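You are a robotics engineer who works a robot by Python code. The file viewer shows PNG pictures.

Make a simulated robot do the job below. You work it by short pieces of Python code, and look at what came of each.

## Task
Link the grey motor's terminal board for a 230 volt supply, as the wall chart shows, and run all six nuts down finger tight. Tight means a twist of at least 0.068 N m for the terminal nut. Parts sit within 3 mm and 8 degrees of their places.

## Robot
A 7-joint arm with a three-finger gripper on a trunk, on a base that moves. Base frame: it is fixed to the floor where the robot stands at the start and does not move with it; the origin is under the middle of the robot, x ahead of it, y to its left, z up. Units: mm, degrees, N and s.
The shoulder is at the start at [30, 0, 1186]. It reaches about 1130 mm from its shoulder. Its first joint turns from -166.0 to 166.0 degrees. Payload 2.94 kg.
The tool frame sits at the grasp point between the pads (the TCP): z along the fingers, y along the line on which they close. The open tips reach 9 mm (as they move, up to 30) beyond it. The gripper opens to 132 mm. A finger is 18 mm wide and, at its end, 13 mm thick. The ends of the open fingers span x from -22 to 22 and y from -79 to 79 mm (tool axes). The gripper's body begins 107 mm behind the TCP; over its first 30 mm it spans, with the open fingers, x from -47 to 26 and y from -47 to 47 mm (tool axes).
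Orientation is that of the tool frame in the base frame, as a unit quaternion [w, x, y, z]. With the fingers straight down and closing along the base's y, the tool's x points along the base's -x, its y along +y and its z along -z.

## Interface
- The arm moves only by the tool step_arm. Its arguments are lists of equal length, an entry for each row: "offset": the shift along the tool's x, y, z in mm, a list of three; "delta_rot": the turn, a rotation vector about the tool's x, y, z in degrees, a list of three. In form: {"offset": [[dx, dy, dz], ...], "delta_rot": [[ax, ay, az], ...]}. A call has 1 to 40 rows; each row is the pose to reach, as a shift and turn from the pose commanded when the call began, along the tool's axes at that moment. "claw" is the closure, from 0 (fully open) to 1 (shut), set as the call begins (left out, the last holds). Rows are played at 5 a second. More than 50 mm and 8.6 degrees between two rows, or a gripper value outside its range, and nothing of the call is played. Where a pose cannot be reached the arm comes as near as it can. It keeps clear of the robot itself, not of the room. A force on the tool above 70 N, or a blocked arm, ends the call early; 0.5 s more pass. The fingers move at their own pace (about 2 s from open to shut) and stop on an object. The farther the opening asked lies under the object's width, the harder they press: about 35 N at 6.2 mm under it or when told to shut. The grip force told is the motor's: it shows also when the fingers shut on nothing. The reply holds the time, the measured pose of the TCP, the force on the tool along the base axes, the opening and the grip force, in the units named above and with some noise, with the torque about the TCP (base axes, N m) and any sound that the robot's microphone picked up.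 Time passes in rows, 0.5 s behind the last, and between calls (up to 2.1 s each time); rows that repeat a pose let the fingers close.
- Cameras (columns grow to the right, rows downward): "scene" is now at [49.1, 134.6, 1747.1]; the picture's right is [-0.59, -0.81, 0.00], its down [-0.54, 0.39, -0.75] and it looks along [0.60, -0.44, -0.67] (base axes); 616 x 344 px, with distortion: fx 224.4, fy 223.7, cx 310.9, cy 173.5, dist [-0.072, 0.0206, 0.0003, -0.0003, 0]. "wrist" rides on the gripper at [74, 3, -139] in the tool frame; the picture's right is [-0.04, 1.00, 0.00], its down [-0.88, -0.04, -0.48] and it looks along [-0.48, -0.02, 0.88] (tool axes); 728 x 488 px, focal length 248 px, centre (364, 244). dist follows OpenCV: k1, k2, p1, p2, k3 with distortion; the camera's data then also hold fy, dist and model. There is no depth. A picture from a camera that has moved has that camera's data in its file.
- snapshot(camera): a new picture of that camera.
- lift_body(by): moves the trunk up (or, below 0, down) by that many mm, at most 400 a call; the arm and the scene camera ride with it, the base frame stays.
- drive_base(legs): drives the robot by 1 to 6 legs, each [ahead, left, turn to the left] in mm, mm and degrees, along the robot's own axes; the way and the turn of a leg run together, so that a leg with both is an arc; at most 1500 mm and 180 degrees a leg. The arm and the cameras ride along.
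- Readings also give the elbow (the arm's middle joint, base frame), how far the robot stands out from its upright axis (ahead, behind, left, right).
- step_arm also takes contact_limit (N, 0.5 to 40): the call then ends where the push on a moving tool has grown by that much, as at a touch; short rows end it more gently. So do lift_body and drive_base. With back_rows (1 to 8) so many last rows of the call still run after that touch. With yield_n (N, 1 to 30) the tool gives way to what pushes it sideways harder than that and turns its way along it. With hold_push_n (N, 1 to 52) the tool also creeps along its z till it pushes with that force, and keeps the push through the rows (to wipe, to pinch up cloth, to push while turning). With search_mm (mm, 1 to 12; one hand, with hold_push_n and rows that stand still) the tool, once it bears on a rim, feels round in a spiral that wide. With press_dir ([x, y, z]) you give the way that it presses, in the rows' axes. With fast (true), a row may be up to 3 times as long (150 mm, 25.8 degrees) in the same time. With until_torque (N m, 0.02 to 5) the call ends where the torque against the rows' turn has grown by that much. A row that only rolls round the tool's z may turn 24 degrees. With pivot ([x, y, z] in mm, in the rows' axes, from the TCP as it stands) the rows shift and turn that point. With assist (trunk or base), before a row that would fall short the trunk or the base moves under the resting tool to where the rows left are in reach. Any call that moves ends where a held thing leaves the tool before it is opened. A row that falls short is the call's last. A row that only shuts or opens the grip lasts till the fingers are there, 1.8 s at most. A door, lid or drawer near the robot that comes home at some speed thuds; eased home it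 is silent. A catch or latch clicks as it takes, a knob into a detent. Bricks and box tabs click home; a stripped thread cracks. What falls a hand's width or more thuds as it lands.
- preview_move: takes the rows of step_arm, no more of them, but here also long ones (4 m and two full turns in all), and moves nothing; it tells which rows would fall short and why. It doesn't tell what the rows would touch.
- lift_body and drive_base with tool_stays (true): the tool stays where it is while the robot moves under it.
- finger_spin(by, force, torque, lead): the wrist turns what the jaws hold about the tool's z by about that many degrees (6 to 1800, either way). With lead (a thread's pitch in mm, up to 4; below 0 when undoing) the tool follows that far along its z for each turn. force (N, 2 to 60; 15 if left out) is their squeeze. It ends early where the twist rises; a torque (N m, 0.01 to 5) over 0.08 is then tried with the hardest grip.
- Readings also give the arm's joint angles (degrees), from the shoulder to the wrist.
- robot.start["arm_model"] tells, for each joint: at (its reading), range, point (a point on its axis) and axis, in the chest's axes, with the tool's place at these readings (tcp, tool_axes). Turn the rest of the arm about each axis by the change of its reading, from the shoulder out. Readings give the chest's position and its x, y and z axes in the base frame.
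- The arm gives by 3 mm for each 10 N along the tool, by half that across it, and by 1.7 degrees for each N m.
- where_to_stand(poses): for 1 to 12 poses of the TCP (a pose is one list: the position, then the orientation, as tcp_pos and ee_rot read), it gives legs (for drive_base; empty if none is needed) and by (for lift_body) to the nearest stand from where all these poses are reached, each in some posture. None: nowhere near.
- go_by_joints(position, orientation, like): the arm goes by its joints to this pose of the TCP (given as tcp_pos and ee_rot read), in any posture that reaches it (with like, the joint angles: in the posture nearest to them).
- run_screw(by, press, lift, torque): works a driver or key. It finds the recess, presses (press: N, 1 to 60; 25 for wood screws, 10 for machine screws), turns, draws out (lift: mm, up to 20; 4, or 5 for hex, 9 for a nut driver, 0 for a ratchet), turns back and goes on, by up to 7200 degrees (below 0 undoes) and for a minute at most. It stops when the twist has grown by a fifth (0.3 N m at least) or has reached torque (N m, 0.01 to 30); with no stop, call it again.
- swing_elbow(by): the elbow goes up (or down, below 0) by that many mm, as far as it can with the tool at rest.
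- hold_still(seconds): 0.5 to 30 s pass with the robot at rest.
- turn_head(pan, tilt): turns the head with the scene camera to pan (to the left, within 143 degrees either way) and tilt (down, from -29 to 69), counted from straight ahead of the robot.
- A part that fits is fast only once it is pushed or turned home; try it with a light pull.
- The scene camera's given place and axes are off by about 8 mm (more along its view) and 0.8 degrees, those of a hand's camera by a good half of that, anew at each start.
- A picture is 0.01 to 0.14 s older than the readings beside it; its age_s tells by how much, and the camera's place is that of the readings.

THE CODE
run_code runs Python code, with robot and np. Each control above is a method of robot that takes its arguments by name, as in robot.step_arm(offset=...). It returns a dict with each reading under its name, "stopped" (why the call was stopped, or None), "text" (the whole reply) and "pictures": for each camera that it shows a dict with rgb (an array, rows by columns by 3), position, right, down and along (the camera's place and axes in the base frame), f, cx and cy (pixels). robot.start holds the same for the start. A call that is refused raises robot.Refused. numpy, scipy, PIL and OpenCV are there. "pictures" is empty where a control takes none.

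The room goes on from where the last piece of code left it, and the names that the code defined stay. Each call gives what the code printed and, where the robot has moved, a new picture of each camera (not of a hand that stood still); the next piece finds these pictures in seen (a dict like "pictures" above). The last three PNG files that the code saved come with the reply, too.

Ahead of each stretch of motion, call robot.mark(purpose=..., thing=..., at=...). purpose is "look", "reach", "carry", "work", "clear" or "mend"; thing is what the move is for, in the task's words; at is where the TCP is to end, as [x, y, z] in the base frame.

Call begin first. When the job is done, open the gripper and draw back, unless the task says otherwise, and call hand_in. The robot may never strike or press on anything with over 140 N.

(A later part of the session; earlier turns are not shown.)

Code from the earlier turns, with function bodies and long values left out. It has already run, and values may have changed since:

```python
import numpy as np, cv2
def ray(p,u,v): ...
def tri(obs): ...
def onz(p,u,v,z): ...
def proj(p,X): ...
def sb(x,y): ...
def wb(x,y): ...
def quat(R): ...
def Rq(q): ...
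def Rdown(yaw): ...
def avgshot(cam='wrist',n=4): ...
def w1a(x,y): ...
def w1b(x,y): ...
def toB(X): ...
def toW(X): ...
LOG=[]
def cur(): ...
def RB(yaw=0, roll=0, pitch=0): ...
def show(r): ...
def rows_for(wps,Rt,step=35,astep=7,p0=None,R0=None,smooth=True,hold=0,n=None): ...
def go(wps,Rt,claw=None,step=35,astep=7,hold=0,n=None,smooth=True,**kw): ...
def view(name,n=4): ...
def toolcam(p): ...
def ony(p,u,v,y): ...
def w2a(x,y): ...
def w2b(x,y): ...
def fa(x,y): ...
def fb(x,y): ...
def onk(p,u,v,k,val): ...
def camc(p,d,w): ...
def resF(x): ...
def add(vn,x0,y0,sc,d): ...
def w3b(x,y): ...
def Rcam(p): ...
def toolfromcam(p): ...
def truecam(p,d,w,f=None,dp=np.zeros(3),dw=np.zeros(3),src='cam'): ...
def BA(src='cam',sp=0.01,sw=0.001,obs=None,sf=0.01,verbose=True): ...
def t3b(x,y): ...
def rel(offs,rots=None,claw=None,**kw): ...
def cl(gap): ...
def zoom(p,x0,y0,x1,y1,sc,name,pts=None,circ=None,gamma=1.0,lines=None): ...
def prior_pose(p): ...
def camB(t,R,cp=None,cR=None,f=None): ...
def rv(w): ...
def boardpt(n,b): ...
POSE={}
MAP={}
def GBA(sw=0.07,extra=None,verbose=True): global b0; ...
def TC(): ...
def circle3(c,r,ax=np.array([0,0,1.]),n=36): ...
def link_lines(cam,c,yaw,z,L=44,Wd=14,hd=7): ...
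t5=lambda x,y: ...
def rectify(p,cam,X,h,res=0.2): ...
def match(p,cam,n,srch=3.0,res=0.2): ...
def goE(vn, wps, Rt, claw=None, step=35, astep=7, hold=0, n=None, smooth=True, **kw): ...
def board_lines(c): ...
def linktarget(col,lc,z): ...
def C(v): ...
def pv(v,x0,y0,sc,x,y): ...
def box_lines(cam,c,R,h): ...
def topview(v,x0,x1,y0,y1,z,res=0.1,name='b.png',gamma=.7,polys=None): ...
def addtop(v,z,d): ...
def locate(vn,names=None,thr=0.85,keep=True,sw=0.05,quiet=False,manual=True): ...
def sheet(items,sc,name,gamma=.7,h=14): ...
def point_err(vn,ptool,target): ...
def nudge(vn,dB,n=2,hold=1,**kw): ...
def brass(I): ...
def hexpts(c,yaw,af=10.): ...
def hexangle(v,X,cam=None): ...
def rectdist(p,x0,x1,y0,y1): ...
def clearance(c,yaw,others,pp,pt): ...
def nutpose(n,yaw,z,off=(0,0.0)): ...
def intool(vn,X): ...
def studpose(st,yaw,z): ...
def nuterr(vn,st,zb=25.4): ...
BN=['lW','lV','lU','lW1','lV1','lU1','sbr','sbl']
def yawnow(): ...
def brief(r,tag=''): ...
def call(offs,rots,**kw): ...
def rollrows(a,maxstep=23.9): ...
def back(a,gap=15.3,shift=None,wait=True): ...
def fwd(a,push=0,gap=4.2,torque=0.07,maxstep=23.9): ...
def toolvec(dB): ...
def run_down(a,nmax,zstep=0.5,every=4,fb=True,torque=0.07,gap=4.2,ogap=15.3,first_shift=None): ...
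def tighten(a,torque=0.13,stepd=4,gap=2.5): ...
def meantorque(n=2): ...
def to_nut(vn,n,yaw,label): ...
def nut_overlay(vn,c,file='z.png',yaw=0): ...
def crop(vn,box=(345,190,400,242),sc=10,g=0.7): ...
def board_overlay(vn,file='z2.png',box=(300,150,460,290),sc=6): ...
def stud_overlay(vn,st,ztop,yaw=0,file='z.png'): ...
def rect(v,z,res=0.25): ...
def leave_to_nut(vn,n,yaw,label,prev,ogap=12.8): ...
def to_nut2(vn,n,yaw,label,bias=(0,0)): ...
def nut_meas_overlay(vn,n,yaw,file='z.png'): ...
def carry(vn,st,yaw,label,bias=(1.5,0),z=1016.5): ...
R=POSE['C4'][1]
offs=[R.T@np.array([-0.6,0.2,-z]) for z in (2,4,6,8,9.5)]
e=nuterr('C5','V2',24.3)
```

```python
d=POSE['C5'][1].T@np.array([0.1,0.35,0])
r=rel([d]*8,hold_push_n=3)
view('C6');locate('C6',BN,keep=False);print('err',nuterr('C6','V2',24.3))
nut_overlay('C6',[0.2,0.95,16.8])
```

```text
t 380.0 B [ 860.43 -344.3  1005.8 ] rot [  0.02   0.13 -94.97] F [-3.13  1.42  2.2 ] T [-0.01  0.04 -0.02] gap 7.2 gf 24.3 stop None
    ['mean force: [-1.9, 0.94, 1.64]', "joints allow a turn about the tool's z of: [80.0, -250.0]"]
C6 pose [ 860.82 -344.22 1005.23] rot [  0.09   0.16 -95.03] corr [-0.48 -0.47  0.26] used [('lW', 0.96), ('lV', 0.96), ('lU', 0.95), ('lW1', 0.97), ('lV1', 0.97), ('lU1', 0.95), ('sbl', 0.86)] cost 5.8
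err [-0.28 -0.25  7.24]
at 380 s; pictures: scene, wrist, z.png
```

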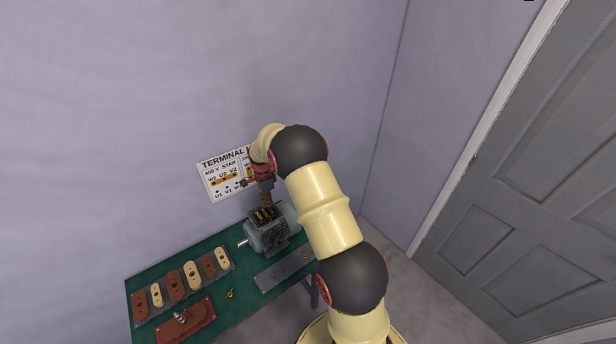

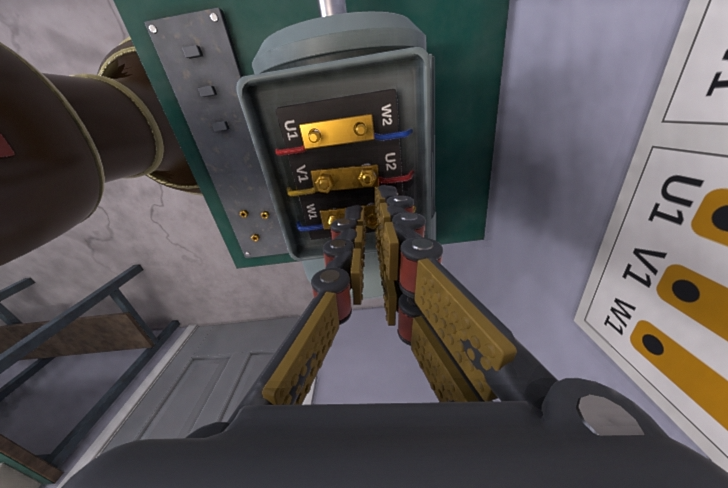

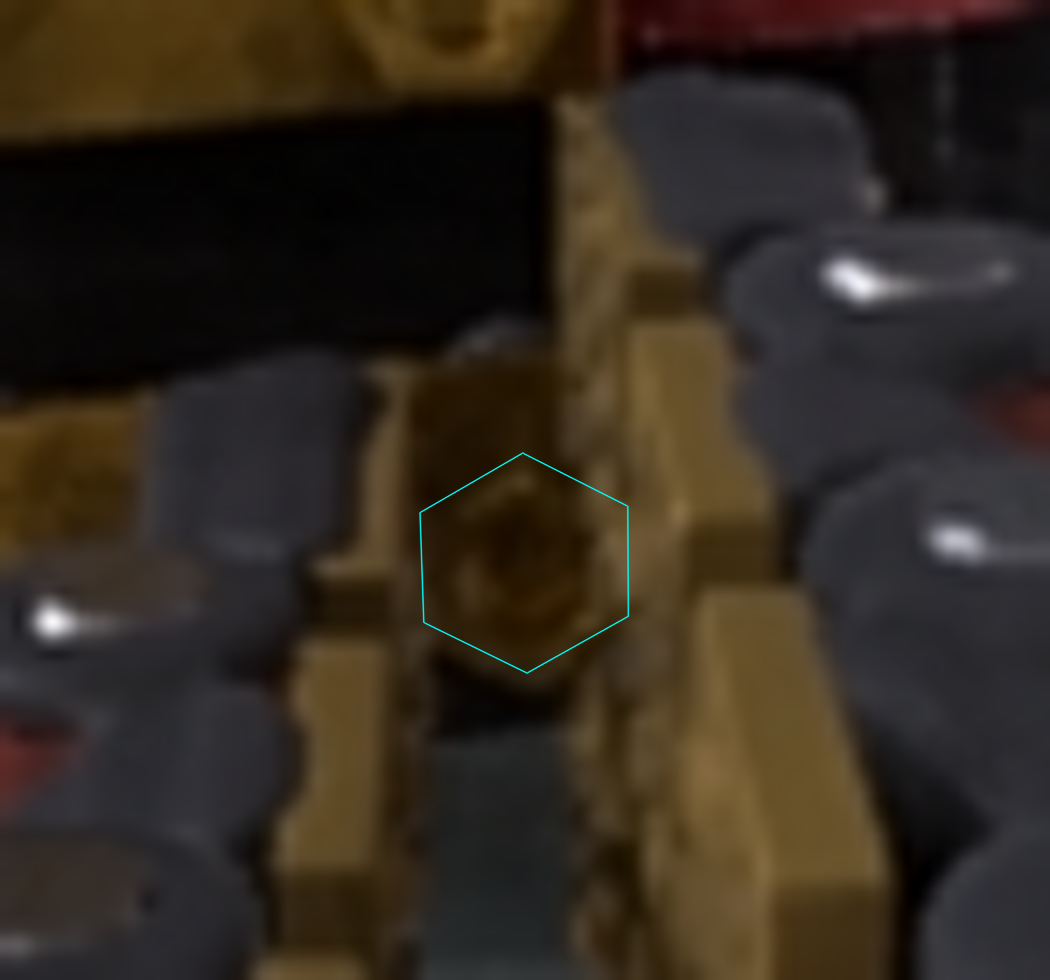

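```python
robot.mark(purpose="work",thing="third nut on stud V2",at=toW([860.5,-344.0,1004]).tolist())
sh=toolvec([-0.25,0.6,0])+np.array([0,0,0.2])
r=call([sh]*4,[[0,0,8],[0,0,26],[0,0,43],[0,0,60]],until_torque=0.07);brief(r,'fwd ')
r=back(60,gap=12.6,shift=[0,0,-1.9]);brief(r,'back')
view('C7');locate('C7',BN,keep=False)
print('err',nuterr('C7','V2',24.3))
stud_overlay('C7','V2',989.8,-95)
```

```text
fwd  t 381.4 [ 860.68 -343.44 1004.4 ] yaw -155.0 F [2.21 3.01 1.3 ] Tz 0.04 gap 7.2 gf 24.5  []
back t 383.3 [ 862.27 -343.69 1006.4 ] yaw -94.9 F [0.01 0.41 0.6 ] Tz 0.02 gap 13.6 gf 0.0  []
C7 pose [ 860.65 -343.59 1006.32] rot [  0.17  -0.12 -94.86] corr [-1.29  0.03  0.03] used [('lW', 0.96), ('lV', 0.97), ('lU', 0.95), ('lW1', 0.95), ('lV1', 0.97), ('lU1', 0.95)] cost 4.0
err [-0.21 -0.83  6.14]
at 383 s; pictures: scene, wrist, z.png
```

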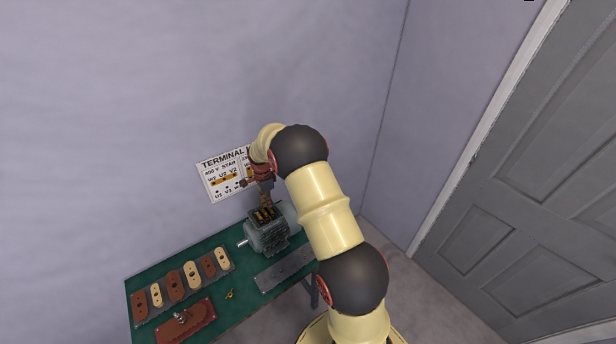

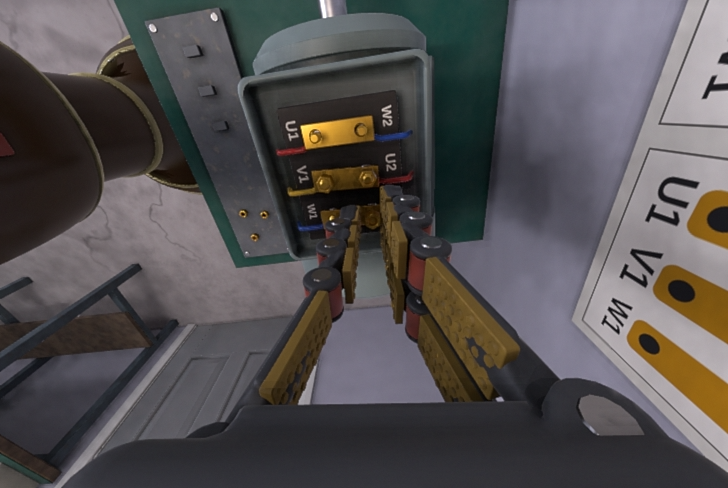

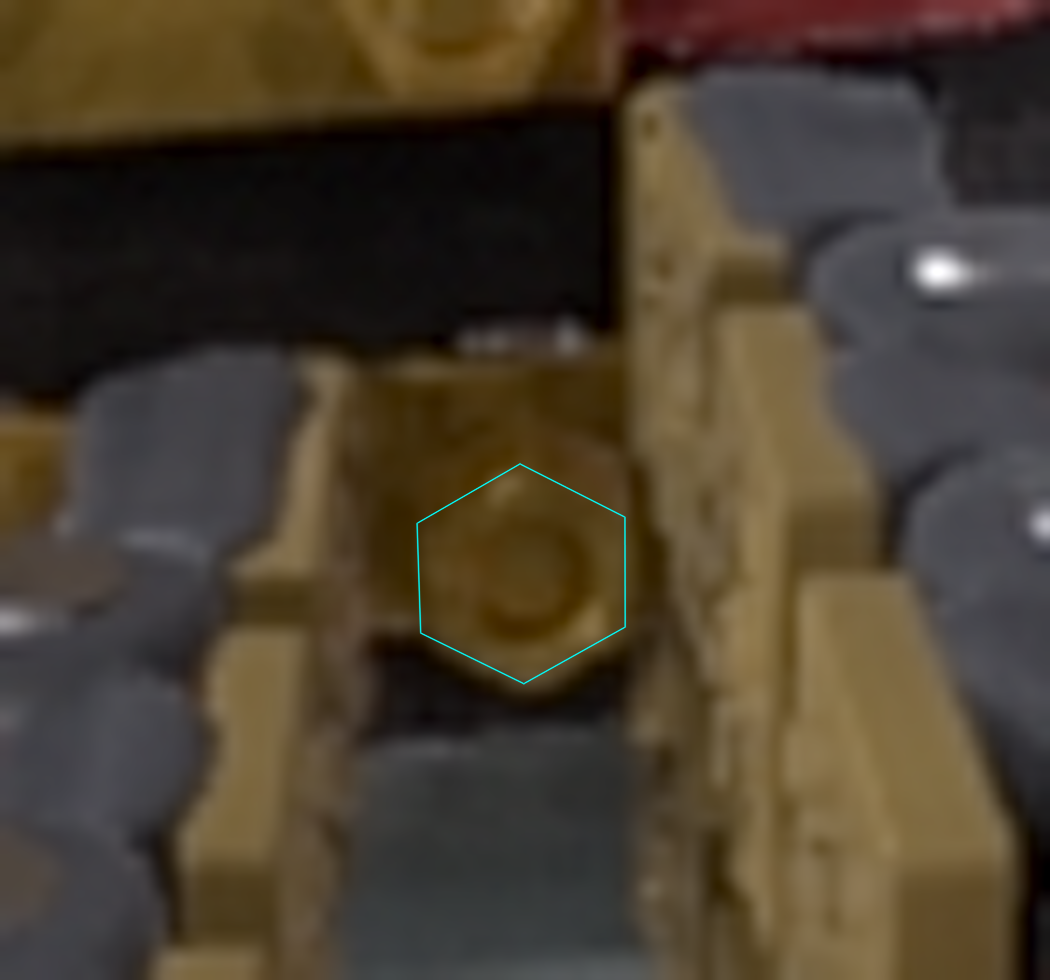

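```python
ok=True
for i in range(6):
    r=fwd(60,push=0.8,gap=4.4);brief(r,'fwd ')
    if r['stopped']: ok=False;break
    r=back(60,gap=12.6,shift=[0,0,-0.7]);brief(r,'back')
if ok: print(run_down(60,9,zstep=0.3,every=3,gap=4.4,ogap=12.6))
view('C8');locate('C8',BN,keep=False)
print('err',nuterr('C8','V2',24.3))
stud_overlay('C8','V2',987.4,yawnow())
```

```text
fwd  t 385.2 [ 862.89 -343.34 1006.2 ] yaw -155.1 F [1.16 1.85 1.9 ] Tz 0.02 gap 7.2 gf 23.8  []
back t 387.0 [ 861.18 -343.48 1005.8 ] yaw -94.6 F [0.39 0.62 1.5 ] Tz -0.01 gap 13.8 gf 0.1  []
fwd  t 388.9 [ 861.75 -342.6  1004.1 ] yaw -155.1 F [3.33 2.17 0.8 ] Tz 0.03 gap 7.4 gf 24.1  []
back t 390.8 [ 860.84 -343.59 1006.8 ] yaw -94.7 F [-0.03  0.63 -0.2 ] Tz 0.01 gap 13.3 gf 0.1  []
fwd  t 392.8 [ 861.68 -343.21 1006.  ] yaw -155.0 F [ 2.16  1.36 -0.6 ] Tz -0.01 gap 6.9 gf 22.9  []
back t 394.7 [ 860.44 -342.44 1006.6 ] yaw -94.8 F [-0.3  0.4 -0.4] Tz -0.01 gap 13.8 gf 0.1  []
fwd  t 396.9 [ 861.89 -343.58 1005.3 ] yaw -155.3 F [2.38 1.4  1.7 ] Tz 0.05 gap 7.0 gf 23.5  []
back t 398.6 [ 860.36 -343.45 1005.8 ] yaw -94.9 F [-0.38  0.11 -0.1 ] Tz -0.01 gap 13.5 gf 0.1  []
fwd  t 400.4 [ 861.23 -342.97 1005.  ] yaw -154.9 F [1.8  0.11 1.7 ] Tz 0.04 gap 7.2 gf 22.9  []
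back t 402.3 [ 860.33 -343.55 1007.2 ] yaw -94.6 F [-0.37 -0.93  0.3 ] Tz 0.04 gap 13.4 gf 0.1  []
fwd  t 404.4 [ 861.94 -341.2  1005.4 ] yaw -155.1 F [1.38 2.62 4.  ] Tz -0.01 gap 7.0 gf 23.5  []
back t 406.6 [ 860.29 -344.06 1006.  ] yaw -94.9 F [-0.03 -0.82 -0.4 ] Tz 0.02 gap 13.5 gf 0.0  []
fwd  t 408.3 [ 862.26 -342.64 1004.1 ] yaw -155.4 F [ 2.74  3.38 -0.4 ] Tz 0.02 gap 7.0 gf 24.2  []
back t 410.9 [ 860.96 -343.52 1005.8 ] yaw -94.9 F [-0.69 -0.95  0.1 ] Tz 0.01 gap 13.7 gf 0.1  []
fwd  t 412.6 [ 861.39 -343.12 1005.3 ] yaw -155.1 F [ 4.15  1.41 -0.1 ] Tz 0.00 gap 7.1 gf 23.4  []
back t 414.3 [ 861.56 -344.   1007.7 ] yaw -94.4 F [0.01 0.41 0.2 ] Tz -0.02 gap 13.3 gf 0.0  []
fwd  t 415.7 [ 860.9  -341.94 1005.  ] yaw -155.1 F [ 1.79  1.88 -0.5 ] Tz -0.01 gap 7.1 gf 22.6  []
back t 417.4 [ 862.37 -342.99 1006.  ] yaw -94.7 F [0.69 0.22 0.1 ] Tz 0.00 gap 13.5 gf 0.1  []
fwd  t 419.3 [ 861.94 -342.66 1005.6 ] yaw -155.1 F [2.69 1.41 0.1 ] Tz 0.01 gap 7.1 gf 24.0  []
back t 421.0 [ 861.52 -342.33 1005.  ] yaw -94.7 F [ 0.49  0.27 -0.7 ] Tz 0.03 gap 13.5 gf 0.1  []
fwd  t 422.8 [ 861.31 -343.41 1005.5 ] yaw -154.9 F [ 1.5   1.23 -1.  ] Tz 0.03 gap 7.1 gf 22.6  []
back t 424.5 [ 860.72 -343.66 1004.1 ] yaw -94.8 F [-0.66  0.61 -1.2 ] Tz -0.02 gap 13.6 gf 0.0  []
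fwd  t 426.4 [ 861.58 -343.18 1004.6 ] yaw -155.3 F [ 2.01  2.65 -0.1 ] Tz -0.02 gap 7.1 gf 22.8  []
back t 428.1 [ 860.  -344.7 1005.4] yaw -95.0 F [-0.38  0.11 -0.1 ] Tz 0.00 gap 13.5 gf 0.2  []
fwd  t 430.0 [ 862.12 -343.12 1003.7 ] yaw -155.1 F [0.77 3.42 0.6 ] Tz 0.02 gap 7.3 gf 23.4  []
back t 431.8 [ 861.17 -343.89 1005.5 ] yaw -94.6 F [-0.8   0.12 -0.3 ] Tz -0.04 gap 13.4 gf 0.2  []
fwd  t 433.5 [ 862.16 -342.62 1004.9 ] yaw -155.1 F [ 3.68  1.96 -0.4 ] Tz 0.01 gap 7.2 gf 22.1  []
back t 435.4 [ 861.21 -344.11 1005.  ] yaw -94.7 F [-1.17 -0.08  0.2 ] Tz 0.01 gap 13.8 gf 0.1  []
fwd  t 437.1 [ 862.26 -342.64 1004.4 ] yaw -155.0 F [3.35 2.26 0.3 ] Tz 0.02 gap 7.3 gf 23.3  []
back t 438.8 [ 860.2 -343.3 1004.8] yaw -94.7 F [-0.01 -0.41  0.6 ] Tz 0.01 gap 13.6 gf 0.0  []
more
C8 pose [ 860.61 -344.09 1004.74] rot [ -0.27  -0.2  -94.64] corr [-0.27 -0.5   0.38] used [('lW', 0.97), ('lV', 0.97), ('lU', 0.95), ('lW1', 0.96), ('lV1', 0.97), ('lU1', 0.96)] cost 2.4
err [-0.07 -0.2   7.74]
at 439 s; pictures: scene, wrist, z.png
```

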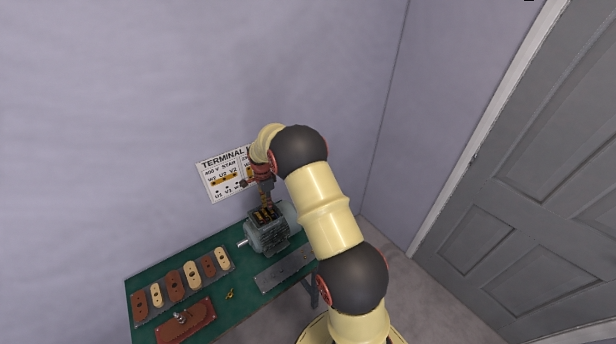

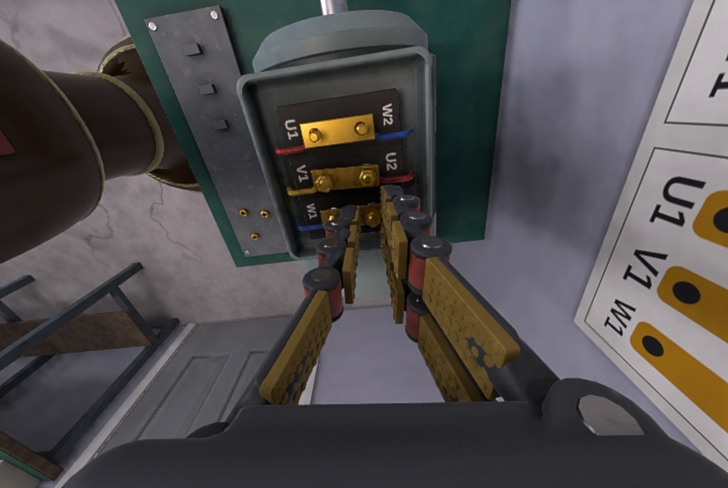

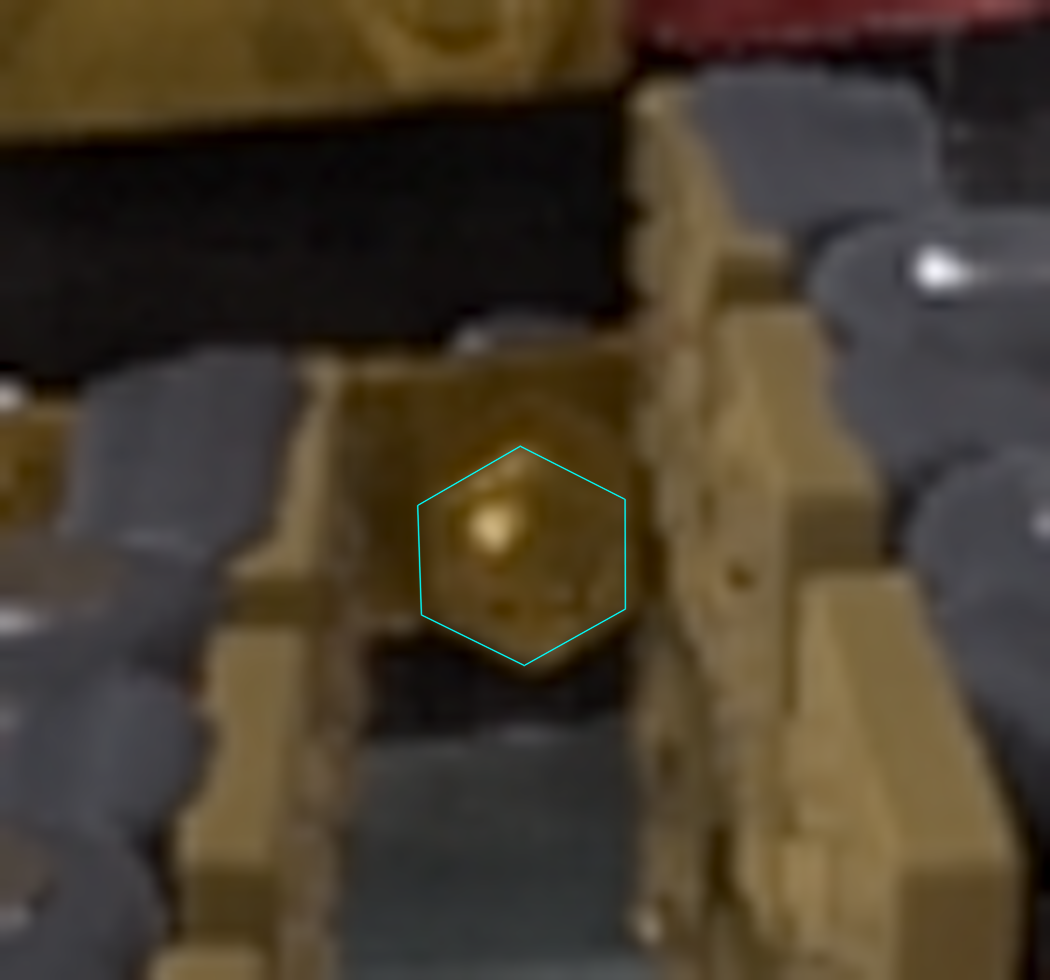

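```python
print(run_down(60,13,zstep=0.25,every=3,gap=4.4,ogap=12.6))
view('C9');locate('C9',BN,keep=False)
print('err',nuterr('C9','V2',24.3))
stud_overlay('C9','V2',986.2,yawnow())
```

```text
fwd  t 440.5 [ 861.39 -342.4  1005.1 ] yaw -155.1 F [ 0.68  2.72 -0.5 ] Tz 0.03 gap 7.2 gf 22.6  []
back t 442.1 [ 860.   -343.25 1004.8 ] yaw -94.6 F [ 1.21 -0.87 -0.2 ] Tz 0.03 gap 13.6 gf 0.1  []
fwd  t 443.9 [ 861.06 -342.82 1005.3 ] yaw -155.0 F [ 2.54  2.7  -0.3 ] Tz -0.01 gap 7.2 gf 23.4  []
back t 446.6 [ 860.83 -344.73 1005.  ] yaw -95.0 F [0.59 0.97 0.1 ] Tz -0.02 gap 13.3 gf 0.1  []
fwd  t 448.5 [ 861.85 -341.9  1003.9 ] yaw -155.3 F [2.83 3.35 0.2 ] Tz 0.01 gap 7.1 gf 23.5  []
back t 451.4 [ 860.46 -344.21 1004.7 ] yaw -94.6 F [-1.02  0.81 -0.4 ] Tz 0.01 gap 13.2 gf 0.2  []
fwd  t 453.1 [ 861.05 -343.23 1004.6 ] yaw -155.0 F [1.98 3.28 0.3 ] Tz -0.01 gap 6.9 gf 23.1  []
back t 454.8 [ 860.51 -342.56 1003.2 ] yaw -94.6 F [-0.01  0.32  0.2 ] Tz 0.01 gap 13.5 gf 0.1  []
fwd  t 456.4 [ 860.94 -343.62 1004.3 ] yaw -155.1 F [1.98 0.37 0.1 ] Tz 0.05 gap 7.3 gf 21.6  []
back t 458.1 [ 858.85 -343.64 1005.4 ] yaw -94.6 F [-0.29  0.08 -0.6 ] Tz 0.02 gap 13.4 gf 0.1  []
fwd  t 459.9 [ 860.92 -342.57 1003.8 ] yaw -155.3 F [ 0.85  2.98 -0.5 ] Tz 0.01 gap 7.2 gf 22.5  []
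back t 462.7 [ 861.28 -344.24 1004.6 ] yaw -94.8 F [ 0.52 -0.36 -0.3 ] Tz -0.01 gap 13.9 gf 0.1  []
fwd  t 464.2 [ 861.98 -342.15 1003.5 ] yaw -155.2 F [ 2.41  2.22 -0.2 ] Tz 0.04 gap 7.6 gf 20.4  []
back t 465.9 [ 860.2  -344.03 1004.3 ] yaw -94.7 F [-0.48  0.87 -0.7 ] Tz 0.00 gap 13.0 gf 0.1  []
fwd  t 467.9 [ 860.53 -343.6  1004.4 ] yaw -134.9 F [0.78 0.92 0.1 ] Tz 0.03 gap 7.0 gf 23.1 stopped in row 4: the torque grew by the amount asked; the commanded pose is now the measured one []
stop
C9 pose [ 861.27 -343.26 1004.24] rot [   0.19   -0.01 -134.97] corr [-0.8  -0.13  0.36] used [('lV', 0.9)] cost 1.5
err [-0.93 -0.43  8.23]
at 468 s; pictures: scene, wrist, z.png
```

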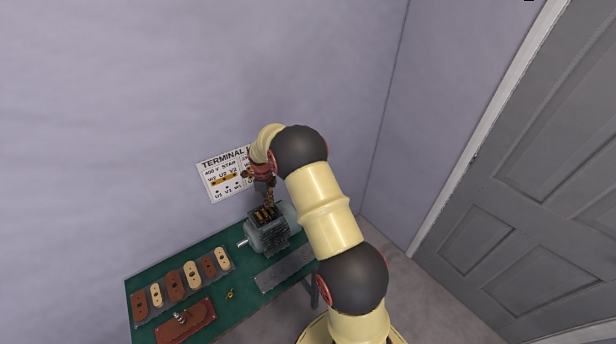

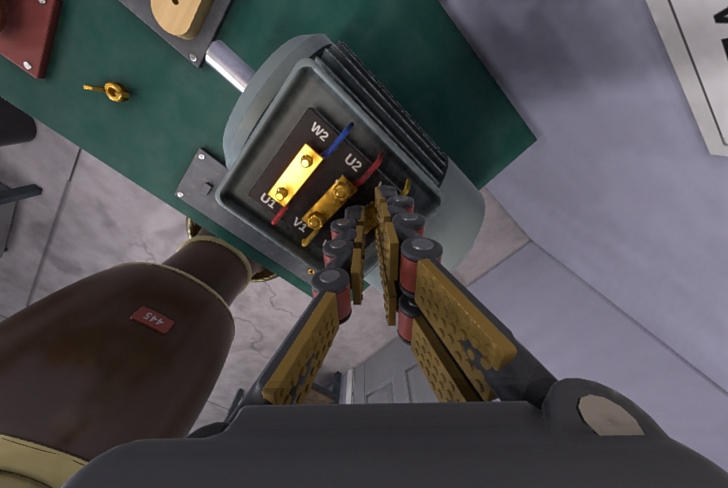

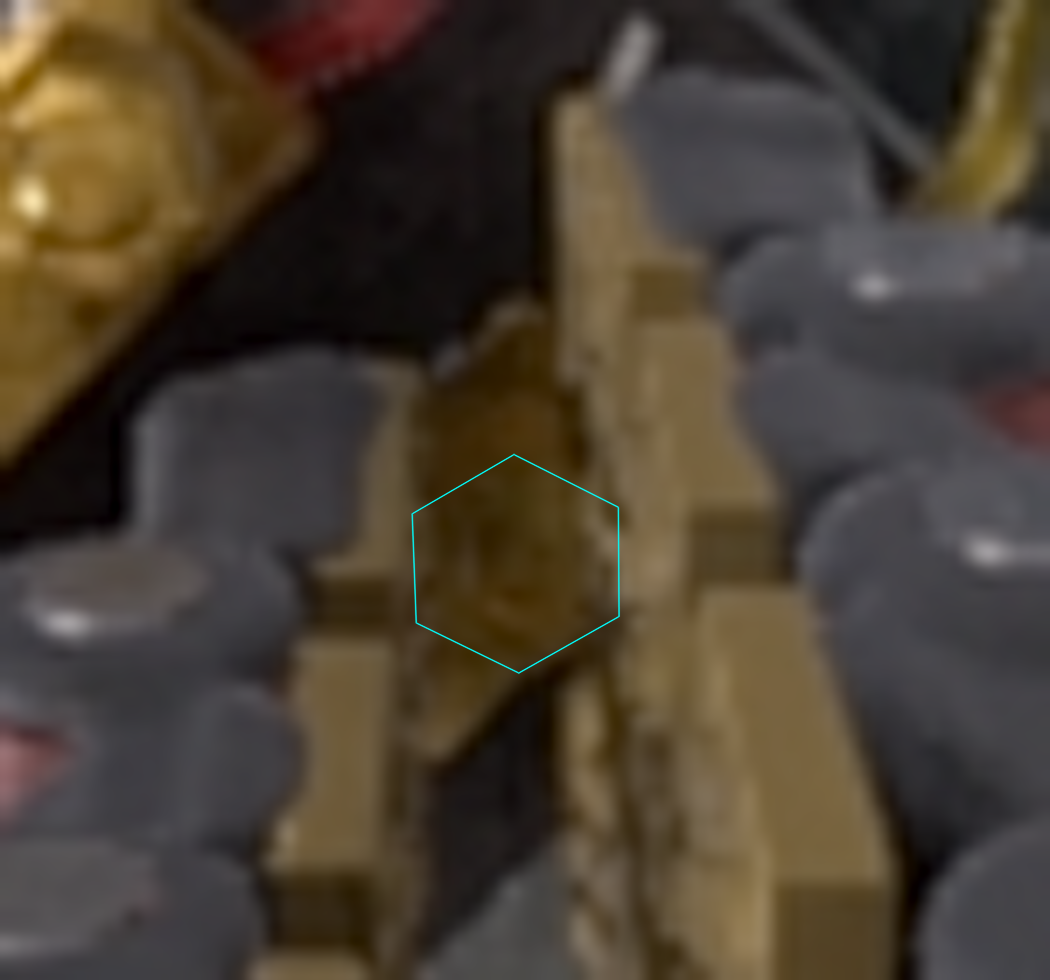

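```python
def finish(start_yaw,span=60,T=0.15,nmax=3):
    rest=span-(start_yaw-yawnow())
    if rest>10:
        r=tighten(rest,torque=T,stepd=7,gap=1.0)
        if r['stopped']: return 'tight'
    for i in range(nmax):
        a=start_yaw-yawnow()
        r=back(a,gap=12.6);brief(r,'back')
        r=tighten(span,torque=T,stepd=7,gap=1.0)
        if r['stopped']: return 'tight'
    return 'not yet'
print(finish(-95,60,0.15,2))
```

```text
tight t 469.7 [ 862.15 -342.3  1004.9 ] yaw -155.3 F [2.38 1.4  0.3 ] Tz 0.13 gap 7.0 gf 23.4  []
back t 471.4 [ 861.57 -342.13 1004.9 ] yaw -94.6 F [-0.55 -0.47 -0.3 ] Tz 0.02 gap 13.5 gf 0.1  []
tight t 475.2 [ 860.92 -342.57 1004.9 ] yaw -126.8 F [ 0.6 -0.8  0.4] Tz -0.03 gap 7.1 gf 34.9 stopped in row 8: the torque grew by the amount asked; the commanded pose is now the measured one []
tight
at 475 s; pictures: scene, wrist
```

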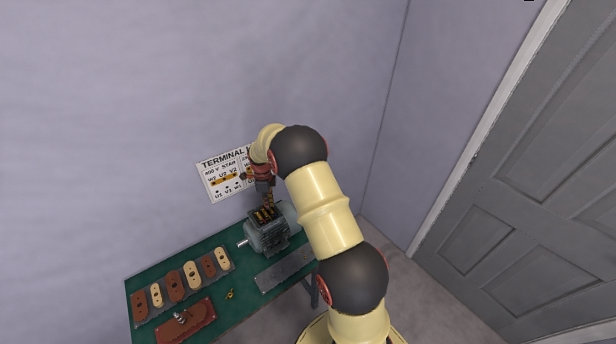

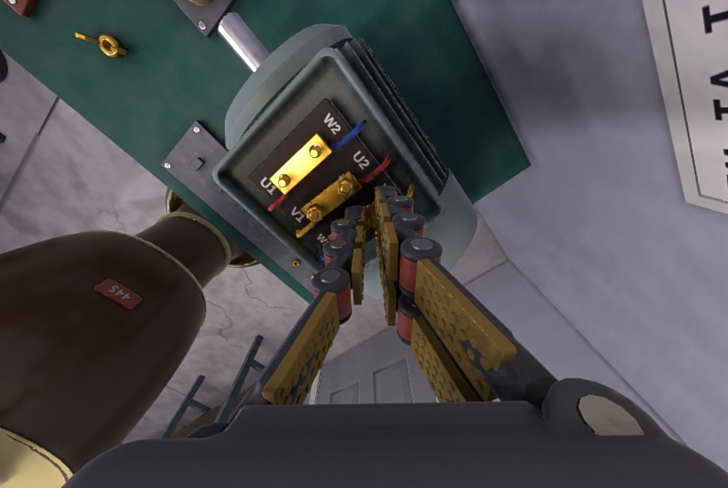

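```python
import collections
keys=collections.Counter()
for r_ in LOG:
    for l in r_['text'].split('\n'):
        k=l.split(':')[0][:40]
        keys[k]+=1
print([(k,v) for k,v in keys.items() if not k.startswith('stopped')])
print(set(k for r_ in LOG for k in r_.keys()))
for r_ in LOG:
    for l in r_['text'].split('\n'):
        if any(w in l.lower() for w in ['sound','heard','crack','thud','click','microph']): print(r_['time_s'],l)
```

```text
[('time_s', 250), ('tcp_pos', 250), ('ee_rot', 250), ('wrist_force', 250), ('wrist_torque', 250), ('finger_gap', 250), ('grasp_force', 250), ('joint angles', 250), ('elbow', 250), ("joints allow a turn about the tool's z o", 249), ('trunk travel left (down, up)', 250), ('robot x, y, heading', 250), ('stands out', 250), ('chest position', 250), ('chest axes', 250), ('head pan, tilt', 250), ('mean force', 31), ('fingers rolled', 1), ('strokes', 1)]
{'stopped in row 2', 'stopped in row 9', 'text', 'tcp_pos', 'stopped in row 20', "joints allow a turn about the tool's z of", 'strokes', 'wrist_force', 'stopped in row 8', 'grasp_force', 'stopped in row 5', 'time_s', 'wrist_torque', 'stopped in row 6', 'head pan, tilt', 'robot x, y, heading', 'stopped in row 4', 'ee_rot', 'trunk travel left (down, up)', 'finger_gap', 'joint angles', 'pictures', 'stopped', 'mean force', 'stands out', 'chest axes', 'fingers rolled', 'stopped in row 7', 'stopped in row 13', 'chest position', 'stopped in row 3', 'elbow'}
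at 475 s; pictures: none, as the robot has not moved
```

```python
view('C10');locate('C10',BN,keep=False)
leave_to_nut('C10','n3',-21,'fourth nut','third nut on stud V2')
view('C11');locate('C11',BN,keep=False)
board_overlay('C11',box=(270,110,450,280),sc=5)
r=to_nut2('C11','n3',-21,'fourth nut',bias=(-1.5,0))
view('D1');locate('D1',['sbr','sbl','sfr','sfl'],keep=False)
print(intool('D1',MAP['n3']))
nut_meas_overlay('D1','n3',-21)
```

```text
C10 pose [ 861.24 -343.5  1003.89] rot [  -0.24    0.19 -126.71] corr [ 0.39 -1.4   0.07] used [('lV', 0.93), ('lU', 0.91), ('lV1', 0.9), ('lU1', 0.88), ('sbl', 0.86)] cost 7.2
clear t 476.7 [ 861.1  -343.04 1029.5 ] yaw -126.6 F [-0.21 -1.08 -0.2 ] Tz 0.00 gap 13.1 gf 0.1  []
C11 pose [ 860.97 -343.76 1029.71] rot [  -0.13    0.19 -126.61] corr [-1.   -0.8   0.33] used [('lV', 0.97), ('lU', 0.95), ('lV1', 0.96), ('lU1', 0.93)] cost 3.2
t 481.1 B [ 691.94 -402.21  814.1 ] rot [ -0.23   0.03 -20.81] F [ 1.22 -0.45  0.1 ] T [0.03 0.01 0.01] gap 17.6 gf 0.0 stop None
    ['mean force: [-0.14, -0.39, -0.08]', "joints allow a turn about the tool's z of: [170.0, -170.0]"]
D1 pose [ 691.85 -402.62  813.05] rot [ -0.22   0.1  -20.76] corr [-0.3  -0.26  0.12] used [('sfr', 0.95)] cost 0.4
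[-0.05 -0.01 29.9 ]
at 481 s; pictures: scene, wrist, z2.png, z.png
```

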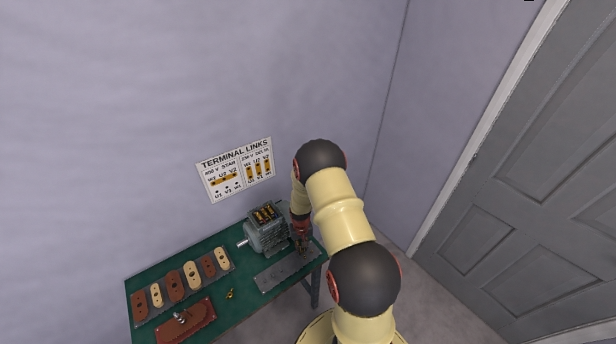

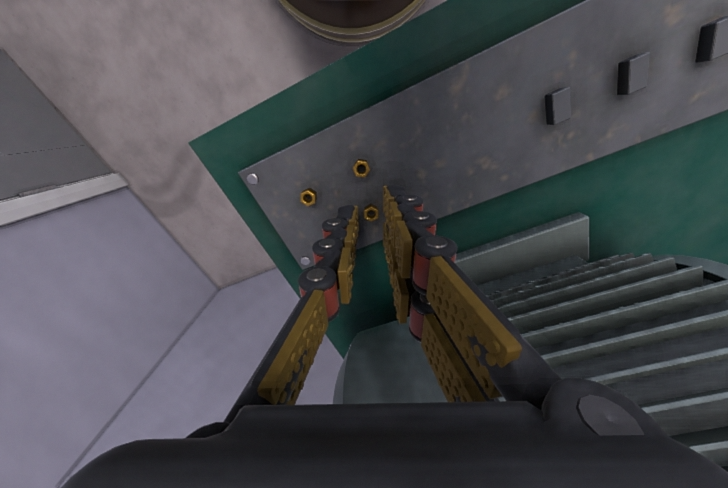

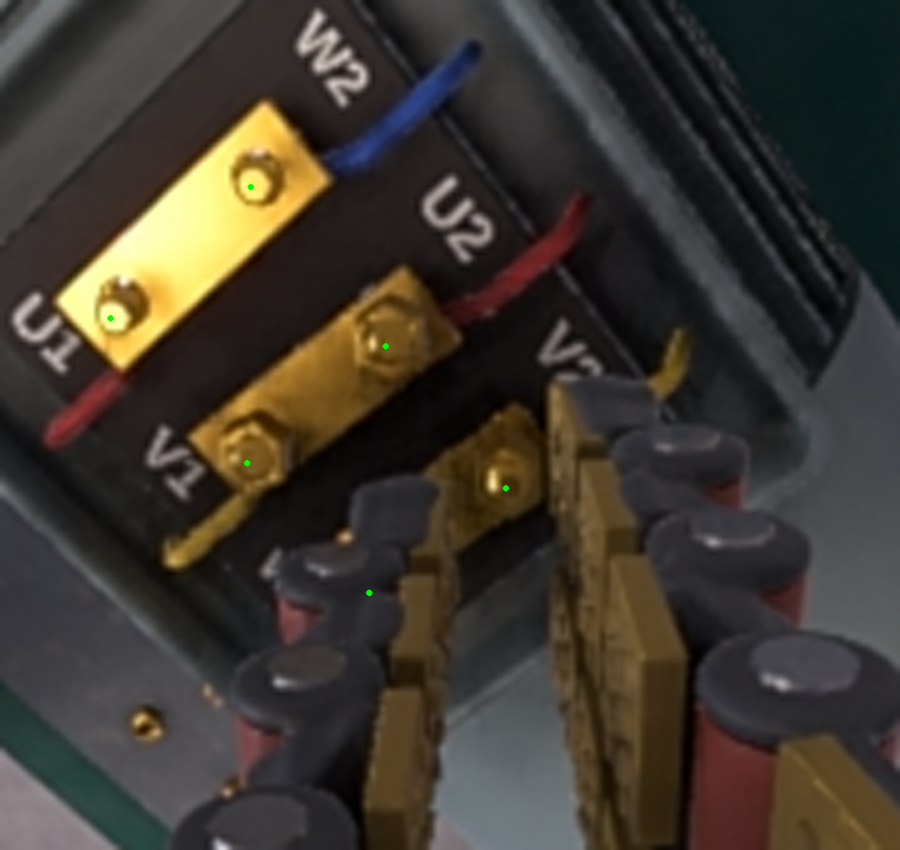

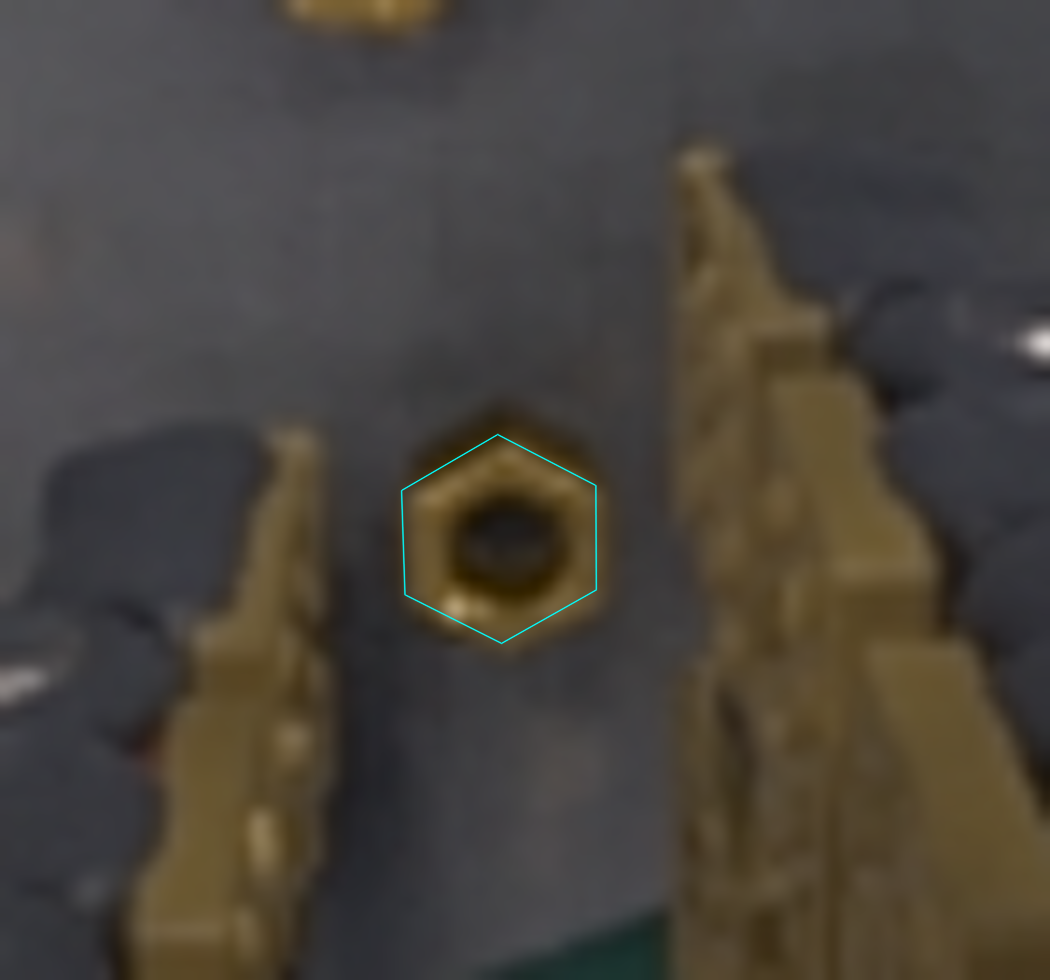

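```python
r=rel([[0,0,5],[0,0,10],[0,0,12.6],[0,0,12.6]])
view('D2');locate('D2',['sbr','sbl','sfr','sfl'],keep=False)
print(intool('D2',MAP['n3']))
nut_overlay('D2',[-0.2,0.4,intool('D2',MAP['n3'])[2]])
```

```text
t 482.4 B [ 691.34 -402.14  799.7 ] rot [ -0.23   0.03 -20.93] F [ 0.52 -0.36  0.  ] T [ 0.01  0.01 -0.05] gap 17.6 gf 0.1 stop None
    ["joints allow a turn about the tool's z of: [170.0, -170.0]"]
D2 pose [ 691.41 -402.75  799.91] rot [ -0.26   0.04 -20.83] corr [ 0.09  0.04 -0.02] used [('sfr', 0.92)] cost 0.0
[-0.39  0.22 16.76]
at 482 s; pictures: scene, wrist, z.png
```

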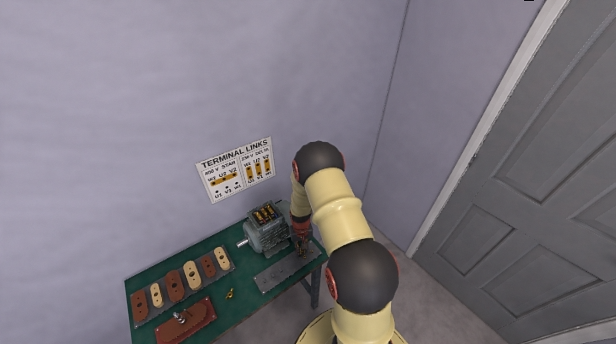

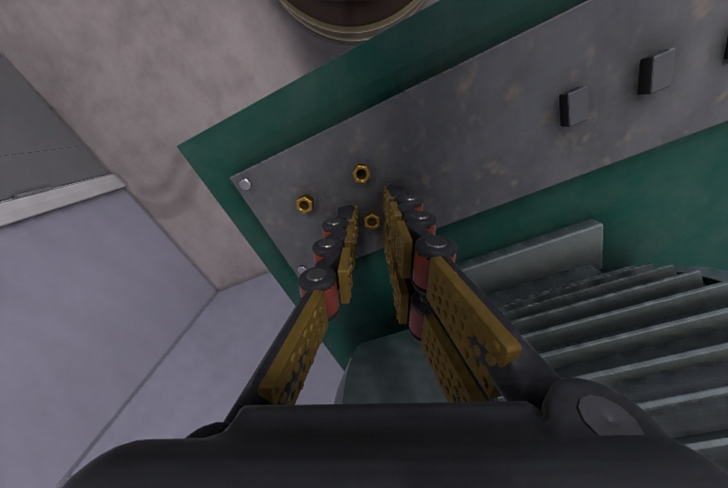

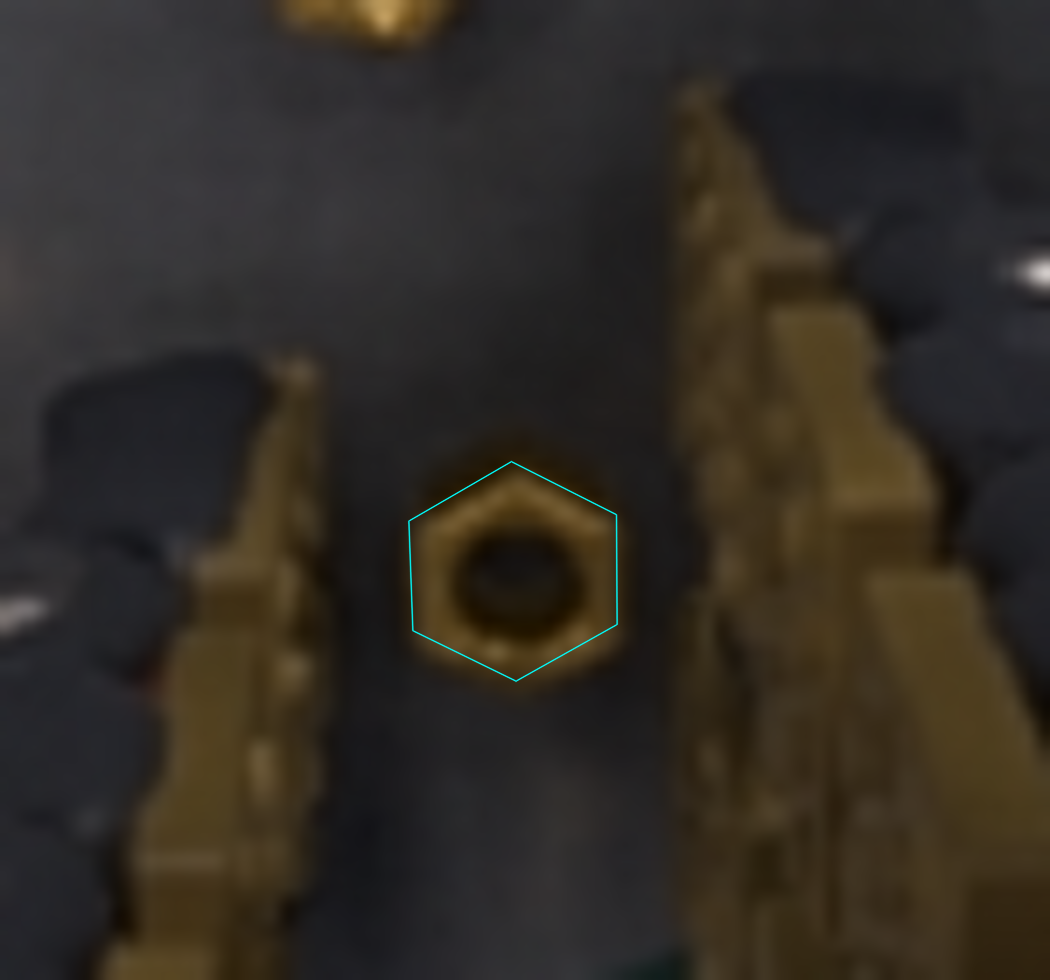

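```python
r=rel([[0,0,0]]*2,claw=cl(5.0))
view('D3');locate('D3',['sbr','sbl','sfr','sfl'],keep=False)
nut_overlay('D3',[0.2,0.95,16.8],file='z0.png')
if 6.7<r['finger_gap']<8.1 and r['grasp_force']>6:
    r=carry('D3','W2',17,'fourth nut to stud W2',bias=(1.0,0))
    view('D4');locate('D4',BN,keep=False)
    print('err',nuterr('D4','W2',24.3))
    board_overlay('D4',box=(280,140,460,300),sc=5)
    nut_overlay('D4',[0.2,0.95,16.8])
```

```text
t 483.6 B [ 691.97 -402.84  800.1 ] rot [  0.    0.  -20.7] F [ 0.22  0.04 -0.4 ] T [-0.02  0.01 -0.02] gap 7.5 gf 25.1 stop None
    ['mean force: [0.11, -0.14, -0.02]', "joints allow a turn about the tool's z of: [170.0, -170.0]"]
D3 pose [ 691.52 -402.11  800.19] rot [  0.05   0.08 -20.66] corr [ 0.01  0.14 -0.08] used [('sfr', 0.88)] cost 0.1
t 487.7 B [ 861.9  -288.76 1017.6 ] rot [-0.15 -0.21 16.88] F [ 0.04 -0.22  0.1 ] T [-0.01  0.03 -0.02] gap 7.2 gf 25.1 stop None
    ['mean force: [0.01, 0.11, -0.29]', "joints allow a turn about the tool's z of: [190.0, -150.0]"]
D4 pose [ 861.36 -289.14 1017.34] rot [-0.19 -0.23 16.93] corr [-0.36 -0.57  0.09] used [('lW', 0.97), ('lV', 0.98), ('lU', 0.97), ('lW1', 0.97), ('lV1', 0.97), ('lU1', 0.98)] cost 1.5
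err [ 0.12  0.6  -4.87]
at 488 s; pictures: scene, wrist, z0.png, z2.png, z.png
```

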